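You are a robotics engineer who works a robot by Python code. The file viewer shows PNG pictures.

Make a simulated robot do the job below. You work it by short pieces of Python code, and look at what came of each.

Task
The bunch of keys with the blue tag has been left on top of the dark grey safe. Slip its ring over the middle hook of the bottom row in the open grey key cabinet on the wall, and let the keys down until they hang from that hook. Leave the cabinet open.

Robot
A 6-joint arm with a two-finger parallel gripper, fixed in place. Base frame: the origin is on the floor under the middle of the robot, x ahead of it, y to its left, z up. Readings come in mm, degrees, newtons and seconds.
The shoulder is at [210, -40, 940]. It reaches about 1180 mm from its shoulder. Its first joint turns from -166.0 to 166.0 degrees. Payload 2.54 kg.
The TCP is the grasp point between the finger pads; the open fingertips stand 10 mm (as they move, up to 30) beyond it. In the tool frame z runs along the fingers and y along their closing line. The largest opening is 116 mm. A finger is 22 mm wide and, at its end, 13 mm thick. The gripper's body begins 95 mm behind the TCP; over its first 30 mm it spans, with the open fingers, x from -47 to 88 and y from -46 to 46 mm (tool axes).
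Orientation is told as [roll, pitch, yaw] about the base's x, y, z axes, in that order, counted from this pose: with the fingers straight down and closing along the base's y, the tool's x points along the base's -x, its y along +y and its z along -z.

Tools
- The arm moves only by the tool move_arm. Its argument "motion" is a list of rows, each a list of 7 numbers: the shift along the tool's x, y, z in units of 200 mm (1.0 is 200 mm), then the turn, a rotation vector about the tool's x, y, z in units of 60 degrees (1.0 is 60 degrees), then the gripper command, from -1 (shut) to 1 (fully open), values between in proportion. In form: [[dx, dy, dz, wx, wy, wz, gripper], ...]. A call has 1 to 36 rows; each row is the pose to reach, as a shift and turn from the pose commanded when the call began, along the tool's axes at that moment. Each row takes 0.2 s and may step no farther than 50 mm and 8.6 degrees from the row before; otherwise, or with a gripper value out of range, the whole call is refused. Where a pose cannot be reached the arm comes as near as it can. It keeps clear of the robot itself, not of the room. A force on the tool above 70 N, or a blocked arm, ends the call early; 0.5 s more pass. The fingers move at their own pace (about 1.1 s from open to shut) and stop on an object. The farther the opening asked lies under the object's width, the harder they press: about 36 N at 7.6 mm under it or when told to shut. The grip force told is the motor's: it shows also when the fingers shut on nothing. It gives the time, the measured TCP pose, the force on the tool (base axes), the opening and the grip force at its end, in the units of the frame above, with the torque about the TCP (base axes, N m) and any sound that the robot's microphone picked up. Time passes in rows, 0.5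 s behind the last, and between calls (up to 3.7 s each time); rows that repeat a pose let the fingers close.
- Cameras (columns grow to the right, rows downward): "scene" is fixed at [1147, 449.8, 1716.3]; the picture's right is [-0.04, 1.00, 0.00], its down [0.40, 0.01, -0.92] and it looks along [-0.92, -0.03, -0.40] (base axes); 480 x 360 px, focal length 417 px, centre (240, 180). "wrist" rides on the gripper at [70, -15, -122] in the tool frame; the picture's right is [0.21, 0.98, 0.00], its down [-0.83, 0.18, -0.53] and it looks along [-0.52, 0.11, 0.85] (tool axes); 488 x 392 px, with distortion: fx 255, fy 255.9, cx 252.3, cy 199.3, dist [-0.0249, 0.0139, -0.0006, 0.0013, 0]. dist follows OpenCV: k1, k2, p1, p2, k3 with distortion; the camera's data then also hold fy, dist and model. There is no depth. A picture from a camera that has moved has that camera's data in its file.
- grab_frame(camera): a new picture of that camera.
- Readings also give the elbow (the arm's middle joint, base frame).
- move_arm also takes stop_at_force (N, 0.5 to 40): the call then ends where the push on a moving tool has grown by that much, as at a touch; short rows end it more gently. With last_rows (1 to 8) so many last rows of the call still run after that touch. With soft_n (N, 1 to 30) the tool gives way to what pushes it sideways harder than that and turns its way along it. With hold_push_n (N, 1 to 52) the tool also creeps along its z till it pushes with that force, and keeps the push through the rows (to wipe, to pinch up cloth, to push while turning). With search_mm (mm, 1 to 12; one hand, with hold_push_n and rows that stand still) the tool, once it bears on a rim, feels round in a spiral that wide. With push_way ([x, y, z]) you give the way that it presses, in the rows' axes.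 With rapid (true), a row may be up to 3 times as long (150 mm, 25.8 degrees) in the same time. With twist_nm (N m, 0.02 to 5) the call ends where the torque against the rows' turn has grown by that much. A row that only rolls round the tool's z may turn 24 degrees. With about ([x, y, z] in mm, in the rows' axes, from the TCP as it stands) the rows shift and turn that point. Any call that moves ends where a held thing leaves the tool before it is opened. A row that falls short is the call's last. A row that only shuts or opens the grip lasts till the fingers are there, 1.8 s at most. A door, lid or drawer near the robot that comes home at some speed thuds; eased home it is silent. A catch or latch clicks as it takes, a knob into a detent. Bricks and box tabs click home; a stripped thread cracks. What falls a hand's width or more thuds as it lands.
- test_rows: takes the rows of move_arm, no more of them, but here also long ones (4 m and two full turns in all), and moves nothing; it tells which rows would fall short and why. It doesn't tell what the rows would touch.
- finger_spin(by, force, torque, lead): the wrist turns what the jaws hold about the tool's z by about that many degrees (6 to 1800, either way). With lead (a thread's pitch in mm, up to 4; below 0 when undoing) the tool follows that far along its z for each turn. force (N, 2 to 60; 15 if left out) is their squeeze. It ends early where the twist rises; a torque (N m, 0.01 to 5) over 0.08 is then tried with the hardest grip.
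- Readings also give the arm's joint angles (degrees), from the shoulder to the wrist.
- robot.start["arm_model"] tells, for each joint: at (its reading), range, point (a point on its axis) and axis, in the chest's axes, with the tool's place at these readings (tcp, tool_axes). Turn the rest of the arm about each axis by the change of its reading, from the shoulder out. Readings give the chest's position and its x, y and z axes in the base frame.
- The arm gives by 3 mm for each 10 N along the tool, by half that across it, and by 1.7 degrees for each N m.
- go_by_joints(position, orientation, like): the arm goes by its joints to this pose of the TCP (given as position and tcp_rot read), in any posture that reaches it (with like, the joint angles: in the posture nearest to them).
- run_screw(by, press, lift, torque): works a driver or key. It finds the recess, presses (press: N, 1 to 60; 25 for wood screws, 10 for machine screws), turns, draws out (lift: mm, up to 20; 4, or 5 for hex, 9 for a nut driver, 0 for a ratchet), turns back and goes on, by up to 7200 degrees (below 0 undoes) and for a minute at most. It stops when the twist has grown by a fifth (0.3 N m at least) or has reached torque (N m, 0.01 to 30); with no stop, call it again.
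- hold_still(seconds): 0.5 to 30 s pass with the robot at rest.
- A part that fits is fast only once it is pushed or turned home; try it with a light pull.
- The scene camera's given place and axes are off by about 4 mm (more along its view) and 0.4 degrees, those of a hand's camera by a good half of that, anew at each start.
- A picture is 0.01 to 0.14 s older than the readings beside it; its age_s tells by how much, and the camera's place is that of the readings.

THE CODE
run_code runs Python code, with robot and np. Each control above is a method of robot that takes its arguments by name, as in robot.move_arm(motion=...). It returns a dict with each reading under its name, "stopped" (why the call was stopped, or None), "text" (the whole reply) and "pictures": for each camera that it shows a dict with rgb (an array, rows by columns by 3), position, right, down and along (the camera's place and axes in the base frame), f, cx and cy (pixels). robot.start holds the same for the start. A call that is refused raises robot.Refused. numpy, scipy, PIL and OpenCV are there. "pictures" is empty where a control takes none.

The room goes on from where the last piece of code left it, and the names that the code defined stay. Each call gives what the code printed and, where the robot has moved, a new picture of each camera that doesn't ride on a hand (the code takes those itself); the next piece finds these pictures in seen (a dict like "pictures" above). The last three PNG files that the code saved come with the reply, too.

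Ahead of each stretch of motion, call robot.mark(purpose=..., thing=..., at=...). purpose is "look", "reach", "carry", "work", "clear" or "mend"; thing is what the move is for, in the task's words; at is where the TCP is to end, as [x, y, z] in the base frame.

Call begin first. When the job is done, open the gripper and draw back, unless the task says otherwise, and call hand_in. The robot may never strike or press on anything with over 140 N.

Request:
begin()

```text
The code runs in /workdir/runs/start0.
t: 0.0
position: [563.1, 138.8, 1173.5]
tcp_rot: [0.1, 0.0, -0.1]
force: [1.1, -0.4, -0.1]
wrist_torque: [0.01, 0.01, 0.06]
gripper_width: 115.7
grip_force: 0.0
joint angles: [-27.0, -12.6, 0.0, 83.4, 0.0, 90.0, 27.0]
elbow: [122.3, -84.2, 1374.0]
chest position: [210.8, -0.3, 938.6]
chest axes: [[1.0, 0.0, -0.0006], [0.0, 1.0, -0.0001], [0.0006, 0.0001, 1.0]]
at 0 s; pictures: scene
```

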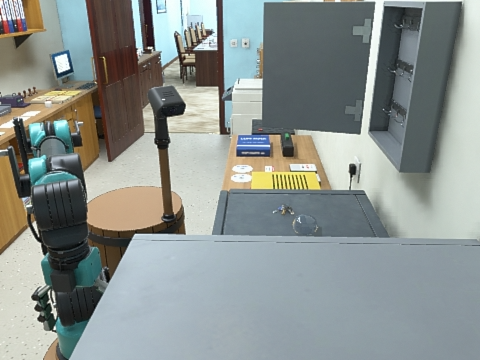

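```python
import numpy as np, cv2
from PIL import Image
print({k:v for k,v in robot.start.items() if k not in('pictures','text')})
s=robot.grab_frame(camera='scene'); w=robot.grab_frame(camera='wrist')
S0=s['pictures']['scene']; W0=w['pictures']['wrist']
for P in (S0,W0): print({k:v for k,v in P.items() if k!='rgb'})
def save(P,name,box=None,z=2):
    im=P['rgb'] if isinstance(P,dict) else P
    if box: im=im[box[1]:box[3],box[0]:box[2]]
    Image.fromarray(cv2.resize(np.ascontiguousarray(im),None,fx=z,fy=z,interpolation=cv2.INTER_CUBIC)).save(name)
save(W0,'w.png',z=2); save(S0,'s1.png',(240,180,360,260),8); save(S0,'s2.png',(340,0,480,190),6)
```

```text
{'stopped': None, 't': 0.0, 'position': [563.1, 138.8, 1173.5], 'tcp_rot': [0.1, 0.0, -0.1], 'force': [1.1, -0.4, -0.1], 'wrist_torque': [0.01, 0.01, 0.06], 'gripper_width': 115.7, 'grip_force': 0.0, 'joint angles': [-27.0, -12.6, 0.0, 83.4, 0.0, 90.0, 27.0], 'elbow': [122.3, -84.2, 1374.0], 'chest position': [210.8, -0.3, 938.6], 'chest axes': [[1.0, 0.0, -0.0006], [0.0, 1.0, -0.0001], [0.0006, 0.0001, 1.0]], 'arm_model': {'at': [-27.04, -12.63, 0.0, 83.37, 0.0, 90.0, 27.04], 'range': [[-164.0, 164.0], [-52.0, 84.0], [0.0, 0.0], [28.0, 167.0], [-164.0, 164.0], [-115.0, 115.0], [-172.0, 172.0]], 'point': [[-0.5, -40.0, -159.2], [-0.6, -40.1, 0.8], [-26.6, -53.3, 131.1], [-87.5, -84.3, 435.2], [261.8, 94.0, 481.0], [350.8, 139.4, 481.1], [350.9, 139.4, 416.1]], 'axis': [[0.0006, 0.0001, -1.0], [0.0, 0.0, 0.0], [0.0, 0.0, 0.0], [0.0, 0.0, 0.0], [0.8907, 0.4546, 0.0005], [-0.4546, 0.8907, -0.0003], [0.0006, 0.0, -1.0]], 'slides': [False, False, False, False, False, False, False], 'tcp': [351.0, 139.4, 236.1], 'tool_axes': [[-1.0, 0.0, -0.0006], [0.0, 1.0, 0.0], [0.0006, 0.0, -1.0]]}}
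{'position': array([1147. ,  449.8, 1716.3]), 'right': array([-0.0356,  0.9994,  0.    ]), 'down': array([ 0.3961,  0.0141, -0.9181]), 'along': array([-0.9175, -0.0327, -0.3963]), 'f': 417.3, 'cx': 240.0, 'cy': 180.0, 'age_s': 0.025}
{'position': array([ 492.6,  125.1, 1296. ]), 'right': array([-0.2143,  0.9768, -0.0014]), 'down': array([0.8255, 0.1819, 0.5341]), 'along': array([ 0.522 ,  0.1133, -0.8454]), 'f': 255.0, 'cx': 252.3, 'cy': 199.3, 'fy': 255.9, 'dist': array([-0.0249,  0.0139, -0.0006,  0.0013,  0.    ]), 'model': 'radial', 'age_s': 0.042}
at 0 s; pictures: w.png, s1.png, s2.png
```

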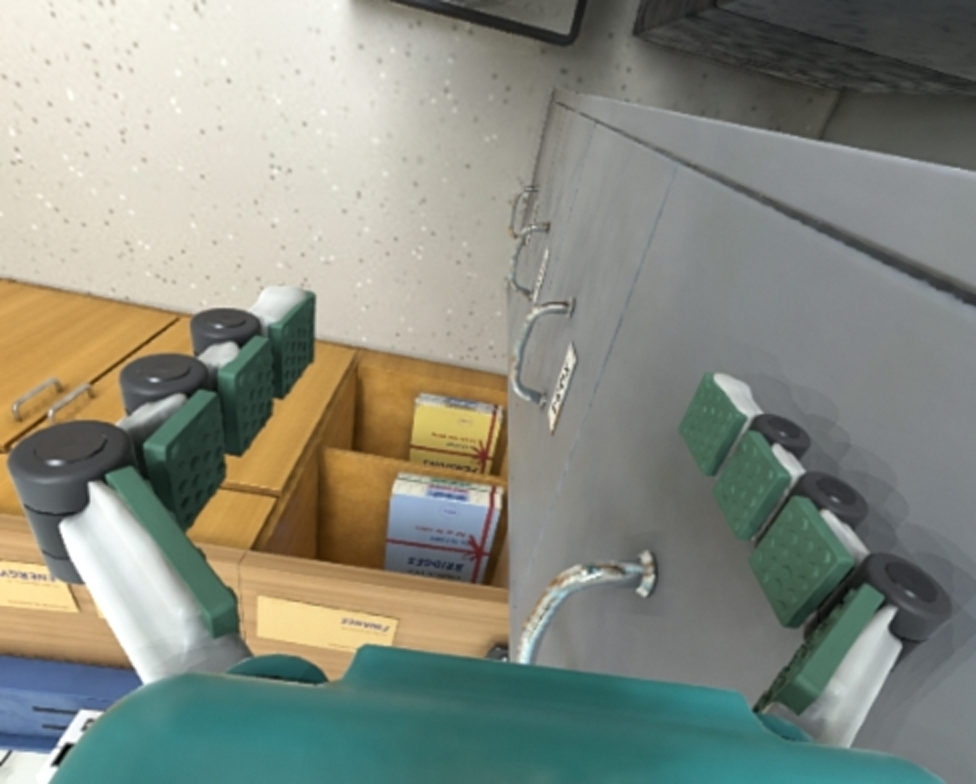

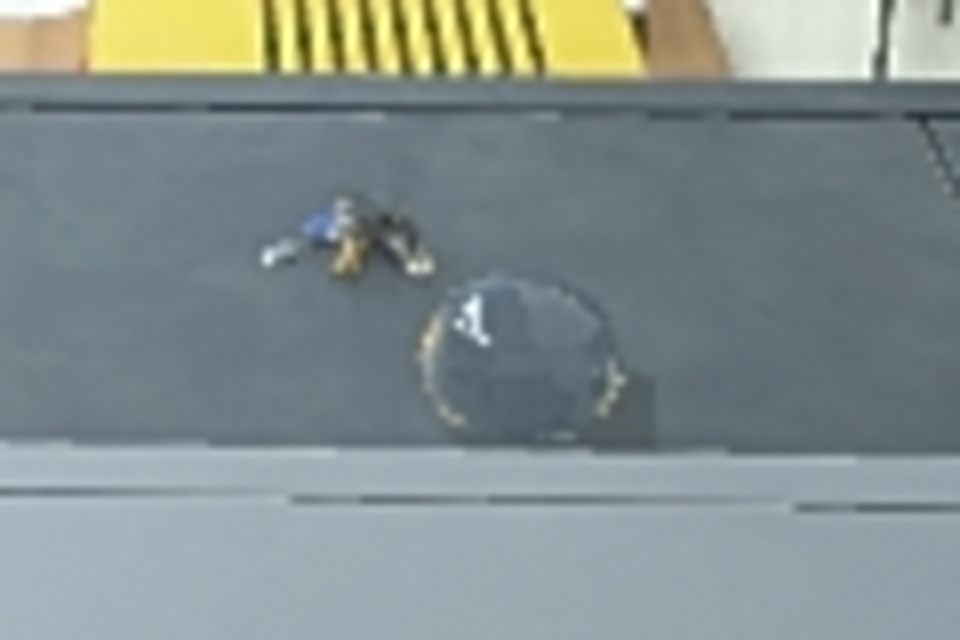

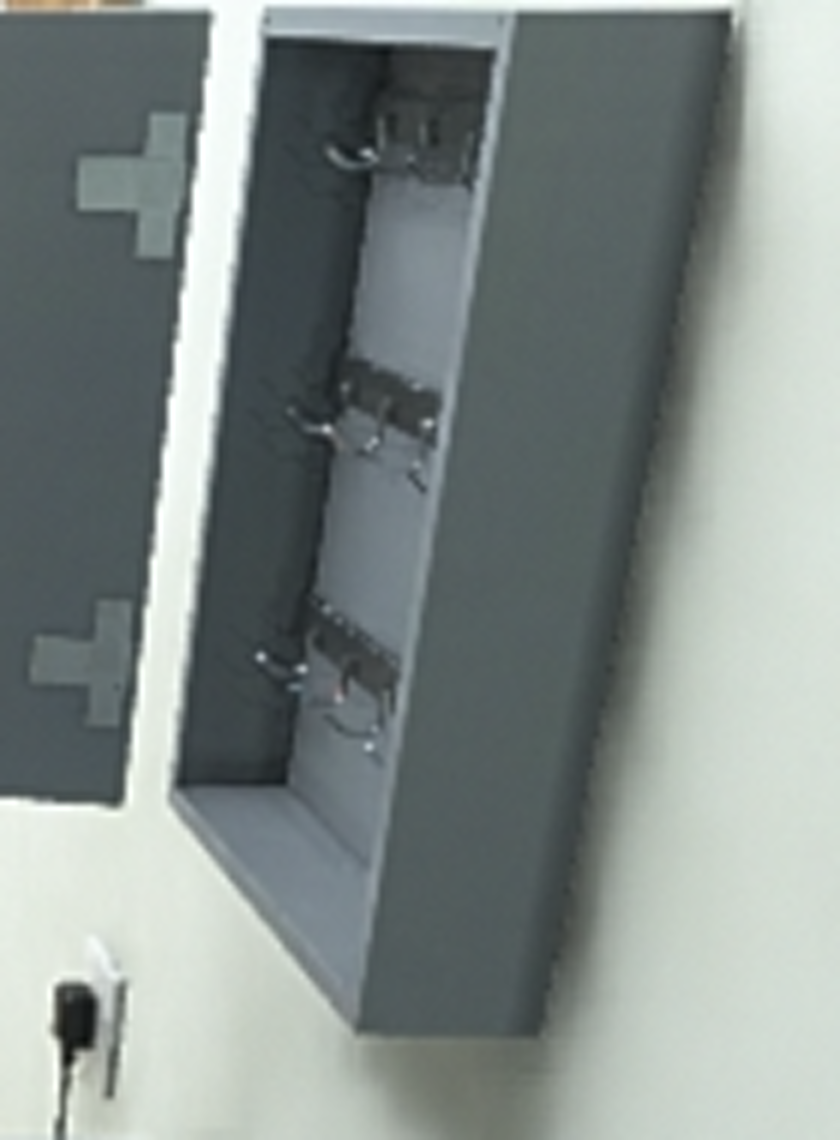

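```python
def ray(P,u,v):
    if 'dist' in P and P['dist'] is not None:
        K=np.array([[P['f'],0,P['cx']],[0,P.get('fy',P['f']),P['cy']],[0,0,1]])
        x,y=cv2.undistortPoints(np.array([[[u,v]]],float),K,np.array(P['dist']))[0,0]
    else: x,y=(u-P['cx'])/P['f'],(v-P['cy'])/P['f']
    d=np.array(P['along'])+x*np.array(P['right'])+y*np.array(P['down'])
    return np.array(P['position'],float),d/np.linalg.norm(d)
def hit(P,u,v,ax,val):
    o,d=ray(P,u,v); return o+d*(val-o[ax])/d[ax]
def proj(P,X):
    X=np.atleast_2d(np.array(X,float))-P['position']
    c=np.stack([X@P['right'],X@P['down'],X@P['along']],1)
    K=np.array([[P['f'],0,P['cx']],[0,P.get('fy',P['f']),P['cy']],[0,0,1]])
    return cv2.projectPoints(c,np.zeros(3),np.zeros(3),K,np.array(P.get('dist',np.zeros(5)),float))[0][:,0]
def tri(L):
    A=np.zeros((3,3));b=np.zeros(3)
    for P,u,v in L:
        o,d=ray(P,u,v);M=np.eye(3)-np.outer(d,d);A+=M;b+=M@o
    X=np.linalg.solve(A,b)
    return X,[np.round(proj(P,X)[0]-[u,v],1) for P,u,v in L]
np.set_printoptions(precision=1,suppress=True)
print('fc floor',hit(W0,277,45,2,0),'safe floor',hit(W0,318,18,2,0),hit(W0,488,47,2,0), 'wall',hit(W0,418,45,2,0))
for z in (1200,1300,1350,1400): print('fc top',z,hit(S0,135,235,2,z),hit(S0,70,359,2,z),hit(S0,479,240,2,z))
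for z in (800,900,1000,1100,1200): print('safe',z,hit(S0,221,190,2,z),hit(S0,364,191,2,z),hit(S0,212,234,2,z),hit(S0,388,237,2,z),'keys',hit(S0,283,209,2,z))
for y in (750,800,850,900): print('cab',y,hit(S0,430,172,1,y),hit(S0,462,2,1,y),hit(S0,388,131,1,y))
save(S0,'s1.png',None,3)
```

```text
fc floor [493.1 233.4   0. ] safe floor [362.8 374.8   0. ] [ 302.6 1138.2    0. ] wall [359.9 835.7  -0. ]
fc top 1200 [ 292.3  168.  1200. ] [ 668.   166.3 1200. ] [ 286.1  979.2 1200. ]
fc top 1300 [ 457.9  222.6 1300. ] [ 760.7  221.2 1300. ] [ 452.8  876.7 1300. ]
fc top 1350 [ 540.6  249.9 1350. ] [ 807.1  248.7 1350. ] [ 536.2  825.4 1350. ]
fc top 1400 [ 623.4  277.2 1400. ] [ 853.5  276.1 1400. ] [ 619.6  774.1 1400. ]
safe 800 [-838.5  279.2  800. ] [-852.6 1026.5  800. ] [-389.7  275.6  800. ] [-391.6 1018.3  800. ] keys [-632.7  591.7  800. ]
safe 900 [-621.8  297.8  900. ] [-634.4  963.5  900. ] [-222.   294.6  900. ] [-223.7  956.2  900. ] keys [-438.5  576.2  900. ]
safe 1000 [-405.1  316.5 1000. ] [-416.1  900.6 1000. ] [ -54.3  313.6 1000. ] [ -55.8  894.2 1000. ] keys [-244.2  560.7 1000. ]
safe 1100 [-188.4  335.1 1100. ] [-197.9  837.7 1100. ] [ 113.4  332.6 1100. ] [ 112.1  832.2 1100. ] keys [ -50.   545.3 1100. ]
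safe 1200 [  28.3  353.7 1200. ] [  20.3  774.7 1200. ] [ 281.1  351.6 1200. ] [ 280.1  770.1 1200. ] keys [ 144.2  529.8 1200. ]
cab 750 [ 477.5  750.  1446.9] [ 473.8  750.  1713.4] [ 231.1  750.  1445.7]
cab 800 [ 366.   800.  1402.1] [ 361.7  800.  1713. ] [  78.5  800.  1400.7]
cab 850 [ 254.5  850.  1357.2] [ 249.6  850.  1712.5] [ -74.1  850.  1355.6]
cab 900 [ 142.9  900.  1312.4] [ 137.5  900.  1712. ] [-226.6  900.  1310.5]
at 0 s; pictures: s1.png
```

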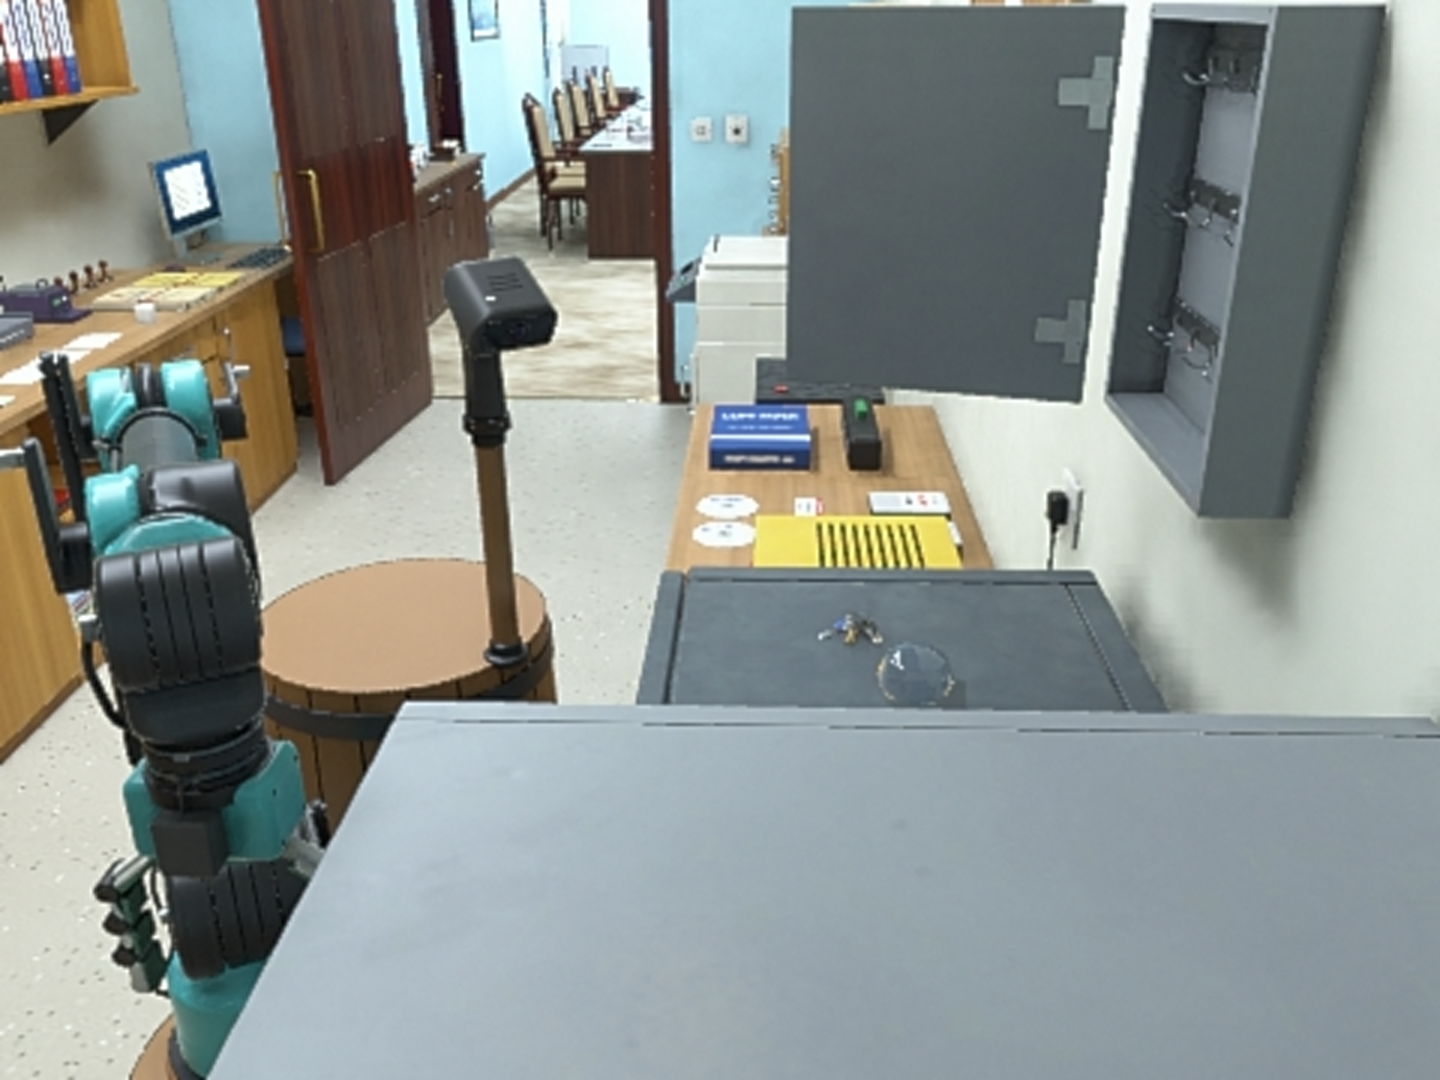

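```python
from scipy.spatial.transform import Rotation as Rot, Slerp
from scipy.interpolate import CubicSpline, PchipInterpolator
R0=np.diag([-1.,1,-1])
def Rrpy(r): return Rot.from_euler('xyz',r,degrees=True).as_matrix()@R0
def rpy(R): return Rot.from_matrix(R@R0).as_euler('xyz',degrees=True)
for z in (1350,1370,1400):
    print(z,[hit(S0,u,v,2,z) for u,v in [(430,172),(400,172),(369,132),(388,131),(361,134),(263,127)]])
print('handle',hit(W0,324,286,1,233))
cmd={'p':np.array(robot.start['position']),'R':Rrpy([0,0,0]),'g':1.0}
def mkrows(wps,step=40,astep=7,ease=True,n=None):
    # wps: list of (p,R,g); smooth path through them
    ps=[cmd['p']]+[np.array(w[0],float) for w in wps]; Rs=[cmd['R']]+[w[1] for w in wps]; gs=[cmd['g']]+[w[2] for w in wps]
    c=[0]
    for i in range(1,len(ps)):
        c.append(c[-1]+max(np.linalg.norm(ps[i]-ps[i-1])/step,np.degrees(Rot.from_matrix(Rs[i-1].T@Rs[i]).magnitude())/astep,1e-3))
    c=np.array(c); f=PchipInterpolator(c,np.array(ps)); sl=Slerp(c,Rot.from_matrix(np.array(Rs)))
    N=n or max(1,int(np.ceil(c[-1]*(1.2 if ease else 1))))
    while True:
        t=np.arange(1,N+1)/N
        if ease and N>3:
            tt=np.linspace(0,1,1001); v=np.minimum(1,np.minimum(tt,1-tt)/0.2+0.15); s=np.concatenate([[0],np.cumsum(v[1:])]); t=np.interp(t,tt,s/s[-1])
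        t=np.clip(t*c[-1],0,c[-1])
        P=f(t); RR=sl(t).as_matrix(); G=np.interp(t,c,gs)
        dp=np.linalg.norm(np.diff(np.vstack([cmd['p'],P]),axis=0),axis=1).max()
        RA=[cmd['R']]+list(RR); da=max(np.degrees(Rot.from_matrix(RA[i].T@RA[i+1]).magnitude()) for i in range(N))
        if dp<49 and da<8.4: break
        N+=1
    rows=[list(cmd['R'].T@(P[i]-cmd['p'])/200)+list(Rot.from_matrix(cmd['R'].T@RR[i]).as_rotvec(degrees=True)/60)+[float(G[i])] for i in range(N)]
    return [[float(x) for x in r] for r in rows]
def show(r): print({k:r.get(k) for k in ('stopped','t','position','tcp_rot','force','wrist_torque','gripper_width','grip_force','joint angles','elbow')}, [l for l in r['text'].split('\n') if 'sound' in l.lower() or 'heard' in l.lower()])
def go(wps,step=40,astep=7,ease=True,n=None,**kw):
    rows=mkrows(wps,step,astep,ease,n)
    r=robot.move_arm(motion=rows,**kw)
    if r['stopped']: cmd.update(p=np.array(r['position']),R=Rrpy(r['tcp_rot']),g=wps[-1][2])
    else: cmd.update(p=np.array(wps[-1][0],float),R=wps[-1][1],g=wps[-1][2])
    print(len(rows),'rows'); show(r); return r
wp=[([440,128,1270],Rrpy([0,0,0]),1),([290,200,1365],Rrpy([0,0,5]),1),([180,360,1380],Rrpy([0,0,15]),1)]
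print(robot.test_rows(motion=mkrows(wp))['text'])
```

```text
1350 [array([ 236.5,  858. , 1350. ]), array([ 239. ,  788.6, 1350. ]), array([ -80.4,  795.8, 1350. ]), array([ -93. ,  856.2, 1350. ]), array([ -58.9,  767. , 1350. ]), array([-123.1,  476.8, 1350. ])]
1370 [array([ 286.2,  835.8, 1370. ]), array([ 288.6,  770.1, 1370. ]), array([ -13.4,  777. , 1370. ]), array([ -25.3,  834. , 1370. ]), array([   6.9,  749.7, 1370. ]), array([ -53.7,  475.3, 1370. ])]
1400 [array([ 360.8,  802.3, 1400. ]), array([ 362.9,  742.3, 1400. ]), array([  87.1,  748.6, 1400. ]), array([  76.2,  800.7, 1400. ]), array([ 105.7,  723.7, 1400. ]), array([  50.3,  473.1, 1400. ])]
handle [ 670.3  233.  1137. ]
every row is in reach
at 0 s; pictures: scene
```

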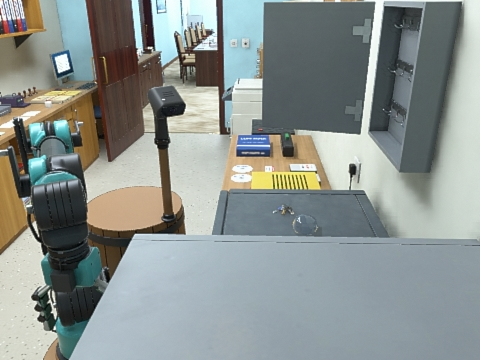

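```python
robot.mark(purpose='reach',thing='bunch of keys with the blue tag',at=[180,360,1380])
r=go(wp)
W1=robot.grab_frame(camera='wrist')['pictures']['wrist']; save(W1,'w.png',z=2)
```

```text
17 rows
{'stopped': None, 't': 4.5, 'position': [177.6, 361.6, 1380.8], 'tcp_rot': [-0.2, 0.2, 14.7], 'force': [-0.4, 0.4, -0.4], 'wrist_torque': [-0.02, 0.04, 0.01], 'gripper_width': 115.7, 'grip_force': 0.1, 'joint angles': [-94.5, -1.2, 0.0, 52.2, 0.1, 90.2, 79.7], 'elbow': [210.2, -50.6, 1385.1]} []
at 4 s; pictures: scene, w.png
```

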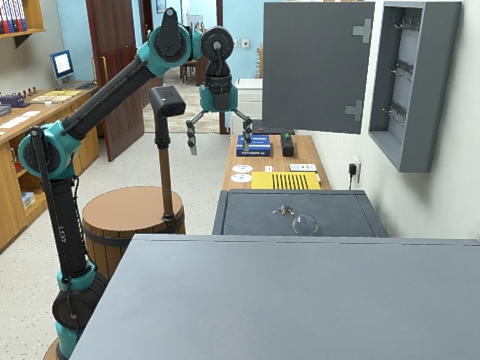

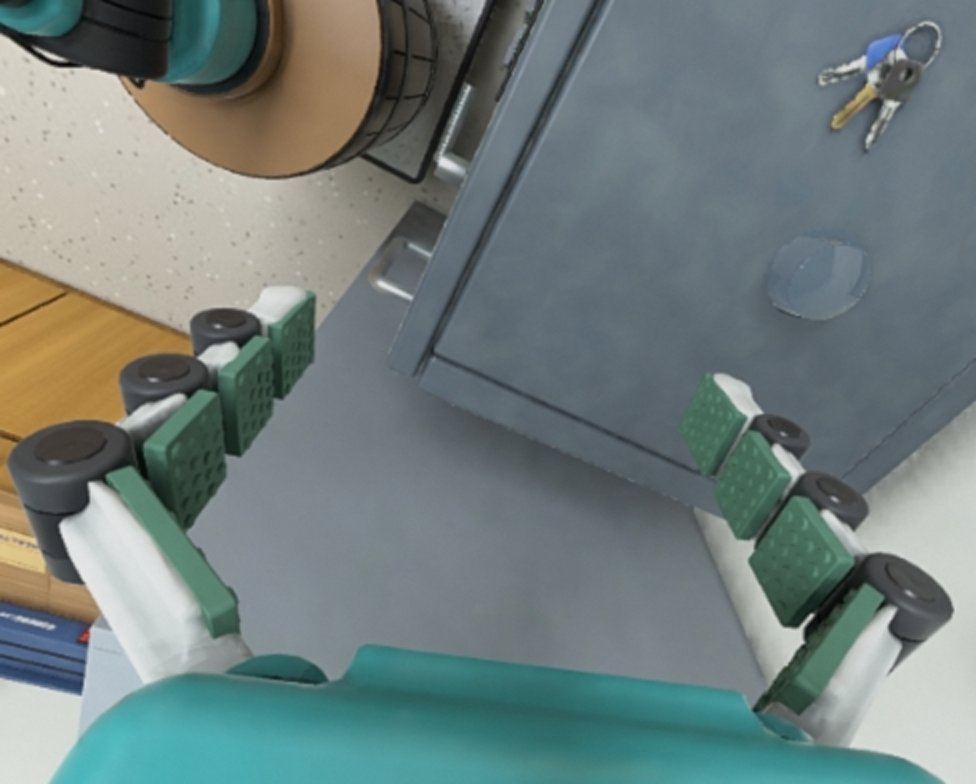

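```python
S1=robot.grab_frame(camera='scene')['pictures']['scene']
def avg(cam,n=8):
    L=[robot.grab_frame(camera=cam)['pictures'][cam] for i in range(n)]
    P=dict(L[-1]); P['rgb']=np.clip(np.mean([l['rgb'] for l in L],0)+.5,0,255).astype(np.uint8); return P
W1=avg('wrist',4); S1=avg('scene',4)
print({k:v for k,v in W1.items() if k!='rgb'})
save(W1,'w.png',(395,0,485,90),10); save(S1,'s1.png',(265,195,305,225),24)
r=robot.grab_frame(camera='wrist'); print(r['text'])
```

```text
{'position': array([ 115.1,  330.8, 1502.6]), 'right': array([-0.5,  0.9, -0. ]), 'down': array([0.8, 0.4, 0.5]), 'along': array([ 0.5,  0.2, -0.8]), 'f': 255.0, 'cx': 252.3, 'cy': 199.3, 'fy': 255.9, 'dist': array([-0.,  0., -0.,  0.,  0.]), 'model': 'radial', 'age_s': 0.02}
taken
at 4 s; pictures: w.png, s1.png
```

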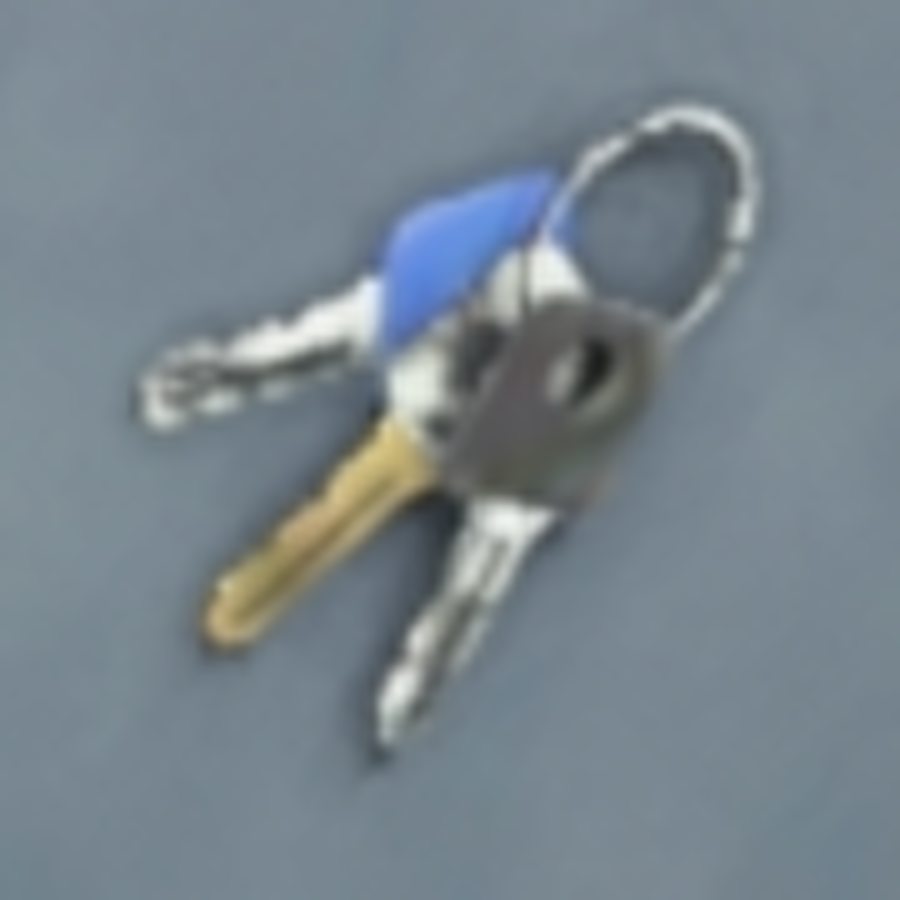

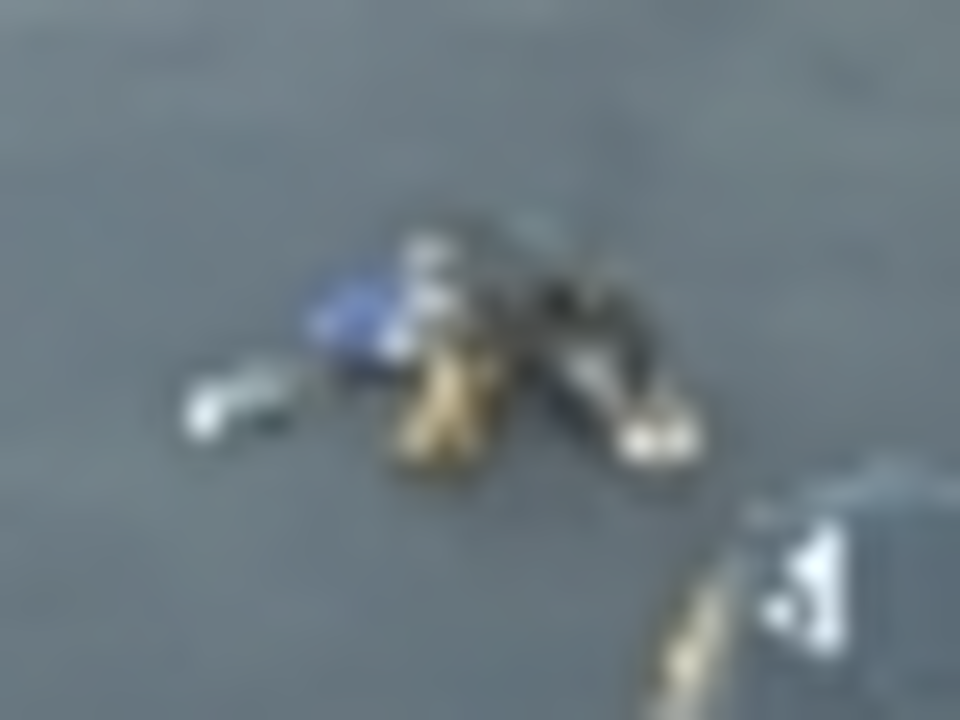

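```python
def c2p(box,z,c): return (box[0]+c[0]/z, box[1]+c[1]/z)
bw=(395,0);bs=(265,195)
for nm,a,b in [('tip1',(155,400),(200,415)),('tip2',(225,630),(435,455)),('tip3',(390,735),(660,445)),('blue',(440,240),(350,315))]:
    print(nm,tri([(W1,*c2p(bw,10,a)),(S1,*c2p(bs,24,b))]))
print('glass',tri([(W1,409.5,138),(S1,305,226)]))
for z in (1180,1190,1200):
    print(z,[hit(W1,*c2p(bw,10,c),2,z) for c in [(690,115),(750,190),(690,320),(530,270),(590,165)]])
```

```text
tip1 (array([  23.4,  508.9, 1124.9]), [array([1.7, 0.4]), array([-0.6,  0.3])])
tip2 (array([  38.1,  536.6, 1126.8]), [array([2.5, 0.7]), array([-0.9,  0.5])])
tip3 (array([  37.3,  564.7, 1128.2]), [array([2.5, 0.6]), array([-0.9,  0.6])])
blue (array([  -5.3,  528.7, 1124.2]), [array([2.5, 0.5]), array([-0.8,  0.5])])
glass (array([ 117.9,  595. , 1133.6]), [array([0.5, 0.2]), array([-0.2,  0.1])])
1180 [array([  -5.5,  510.9, 1180. ]), array([  -4. ,  521.8, 1180. ]), array([   6.3,  525.9, 1180. ]), array([  10.9,  507.3, 1180. ]), array([   1.9,  505.4, 1180. ])]
1190 [array([  -1.7,  505.3, 1190. ]), array([  -0.3,  515.9, 1190. ]), array([   9.7,  519.9, 1190. ]), array([  14.1,  501.8, 1190. ]), array([   5.4,  500. , 1190. ])]
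1200 [array([   2. ,  499.8, 1200. ]), array([   3.3,  509.9, 1200. ]), array([  13. ,  513.8, 1200. ]), array([  17.3,  496.3, 1200. ]), array([   8.9,  494.5, 1200. ])]
at 4 s; pictures: none, as the robot has not moved
```

```python
z=1124
print([hit(W1,*c2p(bw,10,c),2,z) for c in [(690,115),(750,190),(690,320),(530,270),(590,165)]])
print('fc back edge',hit(W1,347,256,0,493),hit(W1,379,342,0,493),'fc front',hit(W1,207,101,0,493),hit(W1,160,160,0,493),hit(W1,50,309,0,493))
print('safe corner',tri([(W1,*(194,182)),(W1,194,182.001),(S1,212,234)]) if 0 else '', hit(W1,194,182,2,1122),hit(W1,487,203,2,1122),hit(W1,435,248,2,1122),hit(S1,364,191,2,1122),hit(S1,388,237,2,1122),hit(S1,221,190,2,1122),hit(S1,212,234,2,1122))
save(W0,'w.png',(300,0,488,100),6); save(W1,'w2.png',(320,180,488,392),5)
save(S1,'s1.png',(150,0,400,170),5)
```

```text
[array([ -26.4,  542.2, 1124. ]), array([ -24.7,  554.9, 1124. ]), array([ -12.6,  559.8, 1124. ]), array([  -7.2,  537.9, 1124. ]), array([ -17.8,  535.7, 1124. ])]
fc back edge [493.  860.9 914.7] [ 493.   844.  1190.8] fc front [493.  233.4   4.6] [493.  228.1 833.8] [ 493.   232.4 1304.5]
safe corner  [ 342.6  335.5 1122. ] [ 141.7  814.4 1122. ] [ 260.9  817.7 1122. ] [-149.9  823.8 1122. ] [ 149.1  818.5 1122. ] [-140.7  339.2 1122. ] [ 150.3  336.8 1122. ]
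at 4 s; pictures: w.png, w2.png, s1.png
```

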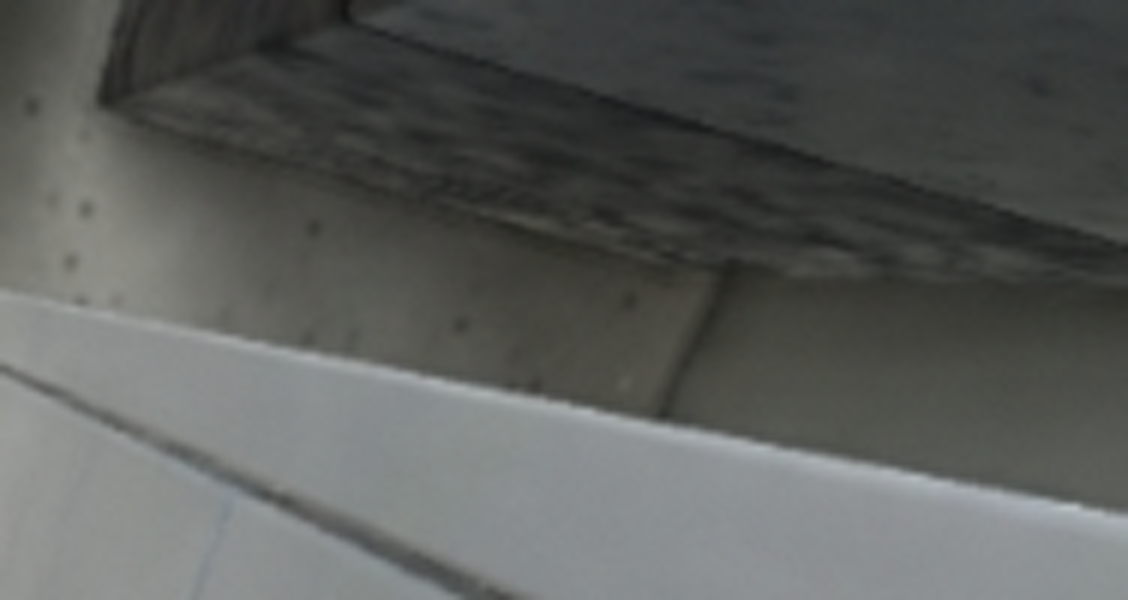

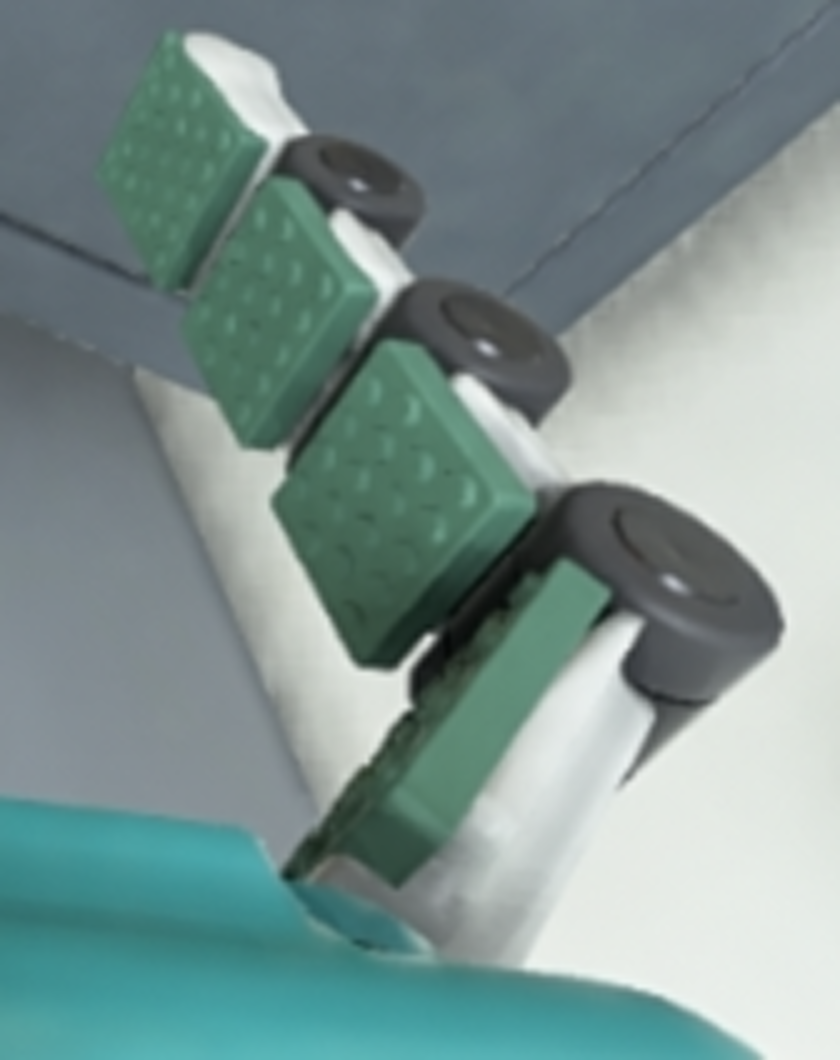

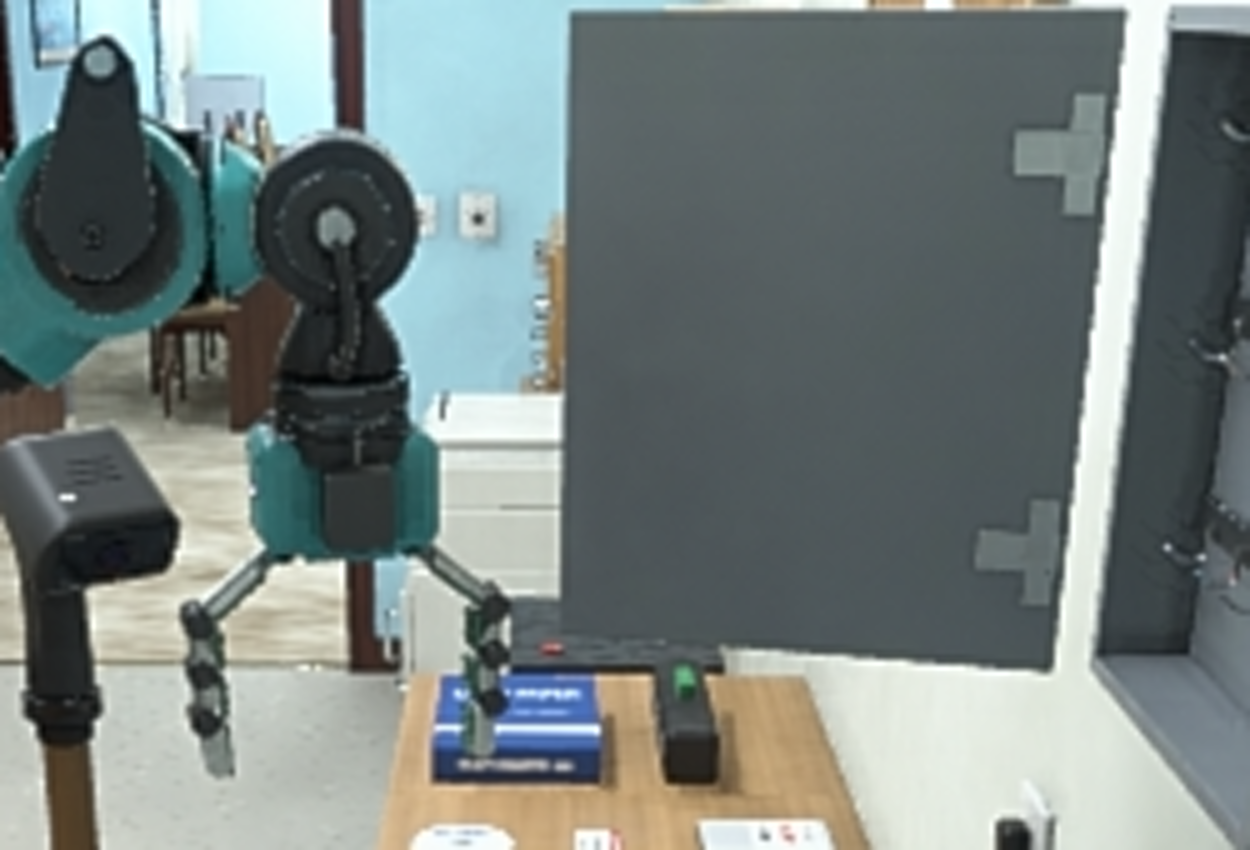

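```python
def Rg(th,yaw): return Rot.from_euler('z',yaw,degrees=True).as_matrix()@Rot.from_euler('y',th,degrees=True).as_matrix()@R0
print(np.round(Rg(14,-8),2).tolist())
G=lambda w: 2*w/116-1
wp=[([105,470,1275],Rg(9,2),G(70)),([60,535,1205],Rg(14,-8),G(44))]
print(robot.test_rows(motion=mkrows(wp))['text'])
robot.mark(purpose='reach',thing='bunch of keys with the blue tag',at=[60,535,1205])
r=go(wp,step=35)
W2=avg('wrist',4); save(W2,'w.png',z=2)
```

```text
[[-0.96, 0.14, -0.24], [0.14, 0.99, 0.03], [0.24, 0.0, -0.97]]
every row is in reach
10 rows
{'stopped': None, 't': 7.0, 'position': [58.9, 536.5, 1206.0], 'tcp_rot': [-0.3, 14.0, -8.3], 'force': [0.1, -0.4, 0.2], 'wrist_torque': [0.06, 0.03, -0.01], 'gripper_width': 43.6, 'grip_force': 0.2, 'joint angles': [-99.4, 11.2, 0.0, 79.9, 13.4, 86.1, 107.0], 'elbow': [197.2, 45.1, 1379.0]} []
at 7 s; pictures: scene, w.png
```

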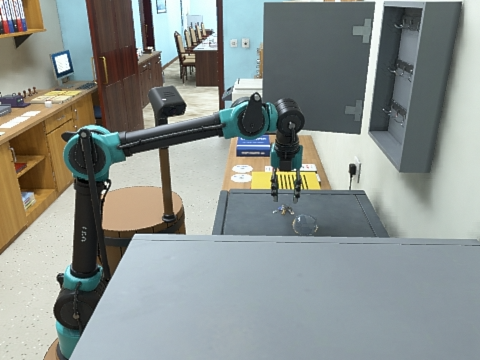

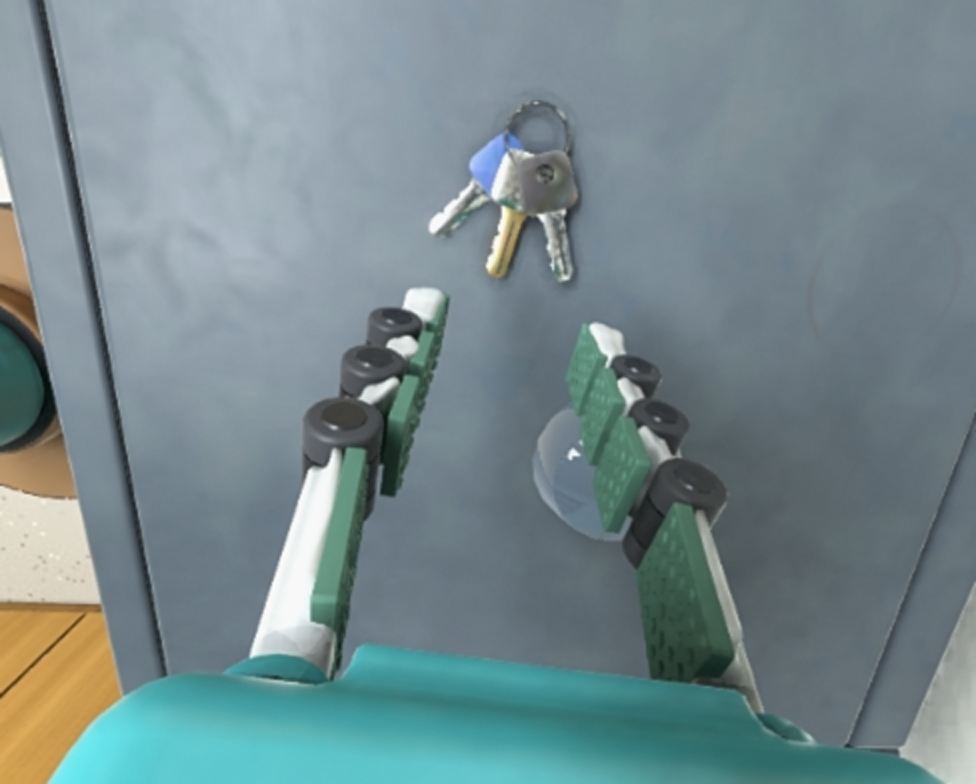

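```python
S2=avg('scene',4); r2=r
save(W2,'w.png',(205,40,305,150),10); save(W2,'w2.png',(170,135,350,275),6); save(S2,'s1.png',(230,80,350,240),7)
```

```text
at 7 s; pictures: w.png, w2.png, s1.png
```

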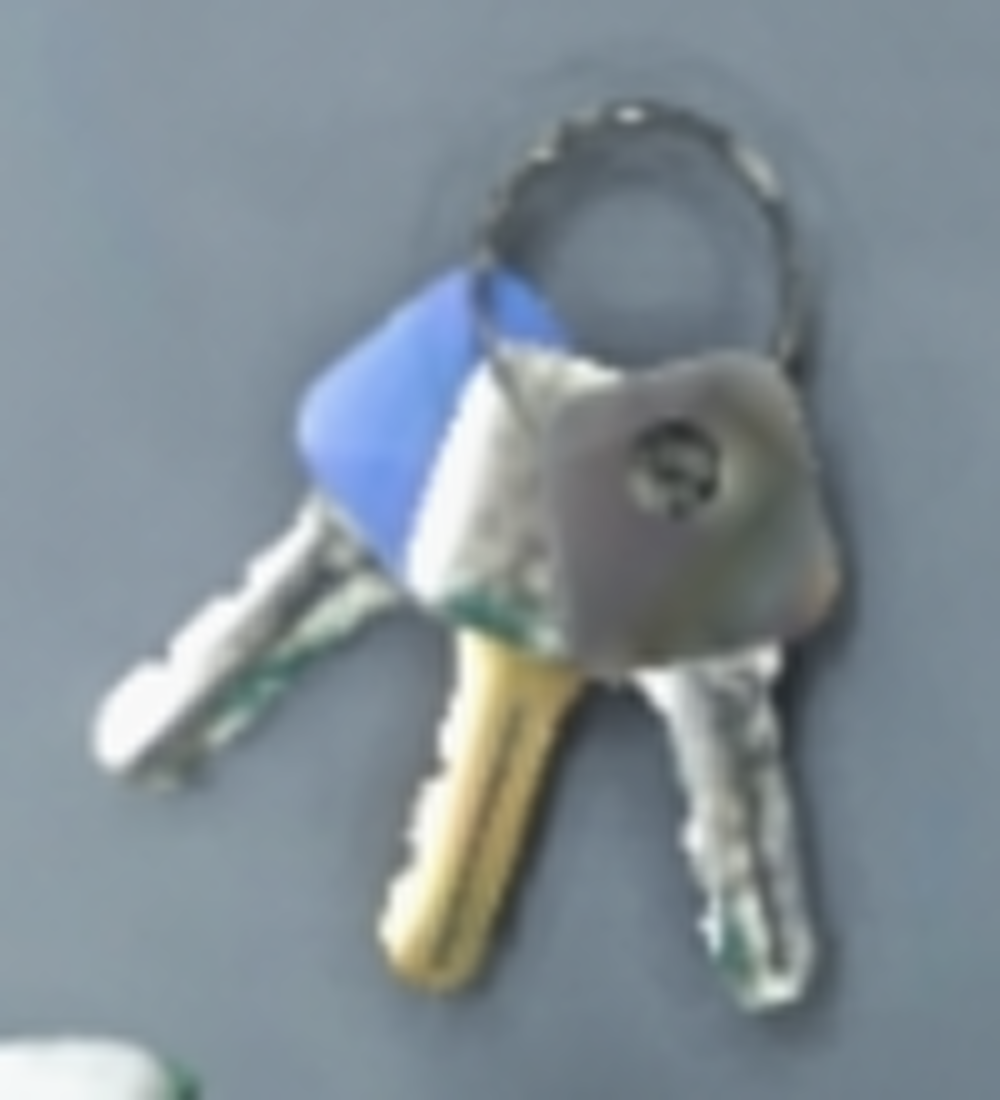

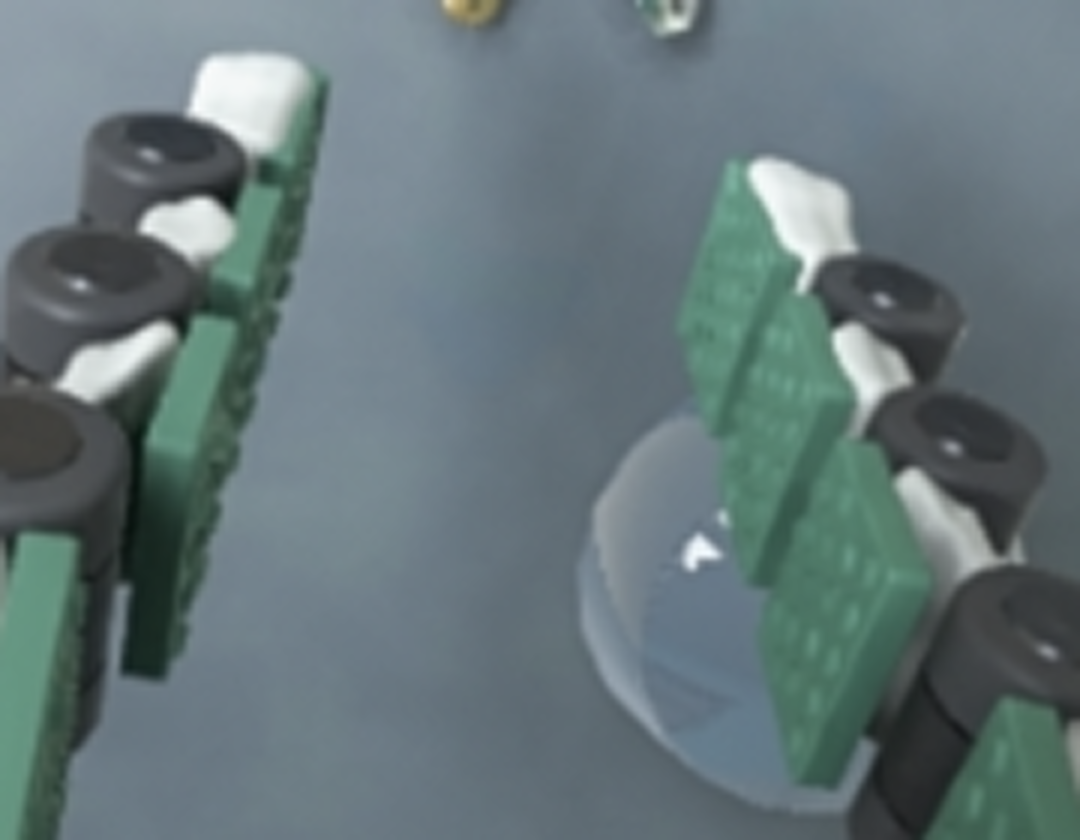

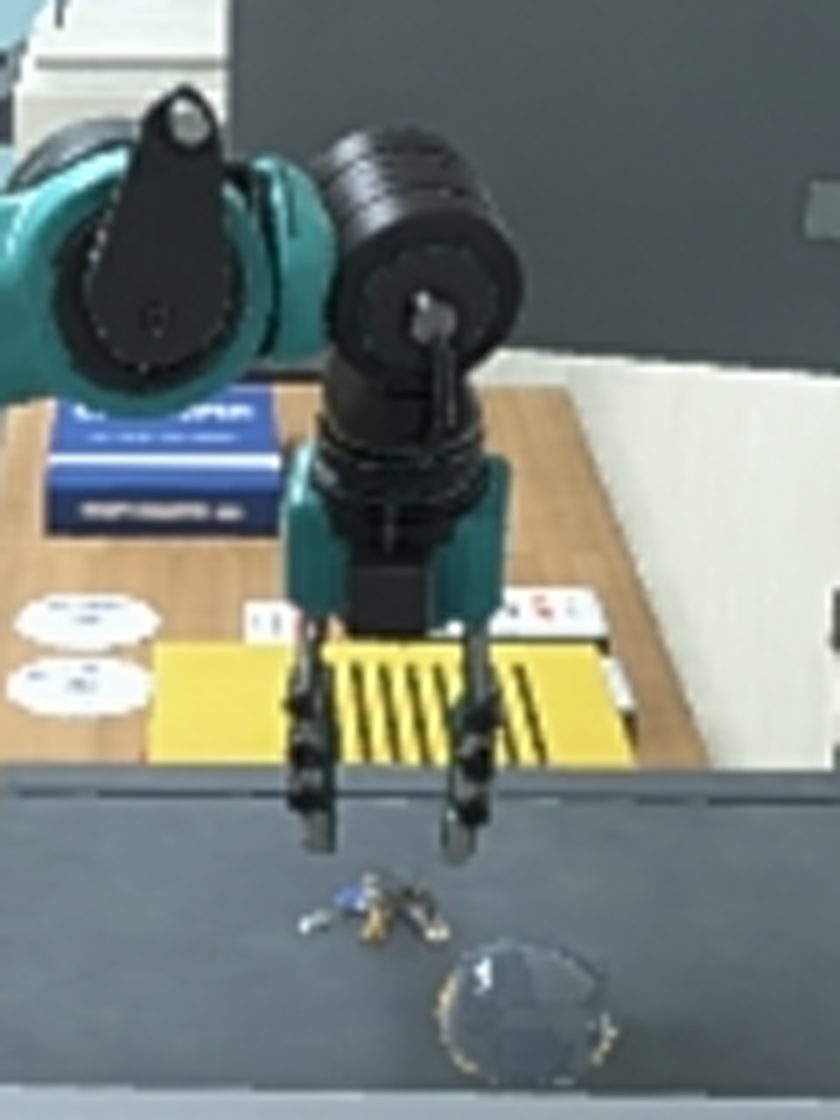

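```python
b2=(205,40)
F={'tip1':((150,405),(120,755)),'tip2':((218,635),(428,985)),'tip3':((385,745),(775,1000)),'hole':((583,370),(675,470)),'blueL':((395,225),(300,425)),'blueT':((552,175),(478,265)),'blackTR':((668,335),(775,362)),'blackBR':((590,505),(835,605)),'blackBL':((445,475),(572,665))}
for k,(a,b) in F.items(): print(k,*tri([(W1,*c2p(bw,10,a)),(W2,*c2p(b2,10,b))]))
ring1=[(530,270),(545,225),(590,163),(640,130),(690,115),(730,135),(748,185),(742,240),(715,292),(682,325)]
ring2=[(520,400),(487,330),(487,250),(505,195),(545,152),(585,122),(630,113),(690,125),(750,168),(782,225),(793,290),(785,350)]
from scipy.optimize import least_squares
def ringres(x,obs):
    c=x[:3];rad=x[3];n=np.array([x[4],x[5],1]);n/=np.linalg.norm(n);out=[]
    for P,u,v in obs:
        o,d=ray(P,u,v);X=o+d*((c-o)@n)/(d@n);out.append(np.linalg.norm(X-c)-rad)
    return np.array(out+[x[4]*3,x[5]*3])
obs=[(W1,*c2p(bw,10,a)) for a in ring1]+[(W2,*c2p(b2,10,a)) for a in ring2]
f=least_squares(ringres,[-15,547,1125,13,0,0],args=(obs,)); print(np.round(f.x,2).tolist(),f.fun)
# finger pad corners in the tool frame
def toolcam(P,r):
    R=Rrpy(r['tcp_rot']);p=np.array(r['position']);Q=dict(P)
    Q['position']=R.T@(P['position']-p)
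    for k in('right','down','along'):Q[k]=R.T@P[k]
    return Q
T2=toolcam(W2,r2);print(T2['position'])
b3=(170,135)
for nm,c,y in [('Ltip',(328,75),-21.8),('Rtip+x',(728,162),21.8),('Rtip-x',(678,325),21.8),('Rbase+x',(778,262),21.8),('Rbase-x',(715,435),21.8)]:
    print(nm,hit(T2,*c2p(b3,6,c),1,y),hit(T2,*c2p(b3,6,c),0,9 if '-x' not in nm else -9))
# safe seam lines for the top height
for z in (1116,1119,1122,1125):
    print(z,hit(W1,298,5,2,z),hit(W1,217,176,2,z),hit(W2,20,0,2,z),hit(W2,82,335,2,z))
```

```text
tip1 [  22.2  508.6 1119.4] [array([ 0.4, -1.2]), array([0.6, 1.5])]
tip2 [  38.3  534.8 1122.2] [array([ 0.1, -0.7]), array([0.4, 0.9])]
tip3 [  37.6  564.  1123.3] [array([ 0.1, -0.8]), array([0.5, 1. ])]
hole [  -2.7  551.1 1126. ] [array([ 0.1, -0.3]), array([0.1, 0.4])]
blueL [  -4.5  521.7 1119.5] [array([ 0.1, -0.2]), array([0.1, 0.3])]
blueT [ -17.  535. 1119.] [array([ 0.2, -0.3]), array([0.1, 0.4])]
blackTR [ -10.9  558.5 1124. ] [array([ 0.3, -0.6]), array([0.2, 0.8])]
blackBR [   6.2  565.1 1124. ] [array([ 0.2, -0.5]), array([0.2, 0.6])]
blackBL [  12.6  544.5 1126.3] [array([ 0.3, -0.8]), array([0.4, 1.1])]
[-15.36, 547.15, 1124.39, 12.07, -0.01, -0.04] [ 0.3  0.1 -0.2 -0.4  0.  -0.3 -0.5  0.   0.3  0.2 -0.3 -0.2 -0.   0.3
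  0.1  0.5  0.3  0.1 -0.1 -0.2 -0.2  0.  -0.  -0.1]
[  69.9  -15.9 -120.7]
Ltip [ -5.4 -21.8  69.5] [  9.  -20.7  33.1]
Rtip+x [11.2 21.8 26.6] [ 9.  23.2 32.2]
Rtip-x [-8.  21.8 25.2] [-9.  22.3 27.2]
Rbase+x [14.1 21.8 -1.1] [ 9.  25.3  9.9]
Rbase-x [-4.8 21.8 -0.9] [-9.  23.9  5.9]
1116 [  58.1  362.2 1116. ] [ 317.3  366.3 1116. ] [ -47.8  365.4 1116. ] [ 259.8  365.  1116. ]
1119 [  58.5  361.9 1119. ] [ 315.8  366.  1119. ] [ -46.9  367.6 1119. ] [ 256.6  367.1 1119. ]
1122 [  59.   361.7 1122. ] [ 314.2  365.7 1122. ] [ -46.   369.7 1122. ] [ 253.3  369.3 1122. ]
1125 [  59.4  361.4 1125. ] [ 312.6  365.5 1125. ] [ -45.1  371.9 1125. ] [ 250.1  371.5 1125. ]
at 7 s; pictures: none, as the robot has not moved
```

```python
Rgr=Rg(12,-14)
wp=[([36,538,1179],Rg(13,-11),G(54)),([6.3,541,1165],Rgr,G(57))]
robot.mark(purpose='reach',thing='bunch of keys with the blue tag',at=[2,543,1148])
r3=go(wp,step=18)
W3=avg('wrist',4); save(W3,'w.png',(160,90,360,270),5)
S3=avg('scene',4); save(S3,'s1.png',(230,80,350,240),6)
```

```text
5 rows
{'stopped': None, 't': 8.9, 'position': [6.0, 542.8, 1165.3], 'tcp_rot': [-0.2, 12.0, -14.1], 'force': [0.2, -0.1, 0.4], 'wrist_torque': [0.0, 0.01, 0.0], 'gripper_width': 59.6, 'grip_force': 0.2, 'joint angles': [-105.3, 12.5, 0.0, 85.2, 10.5, 84.2, 118.9], 'elbow': [184.1, 55.0, 1375.5]} []
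at 9 s; pictures: scene, w.png, s1.png
```

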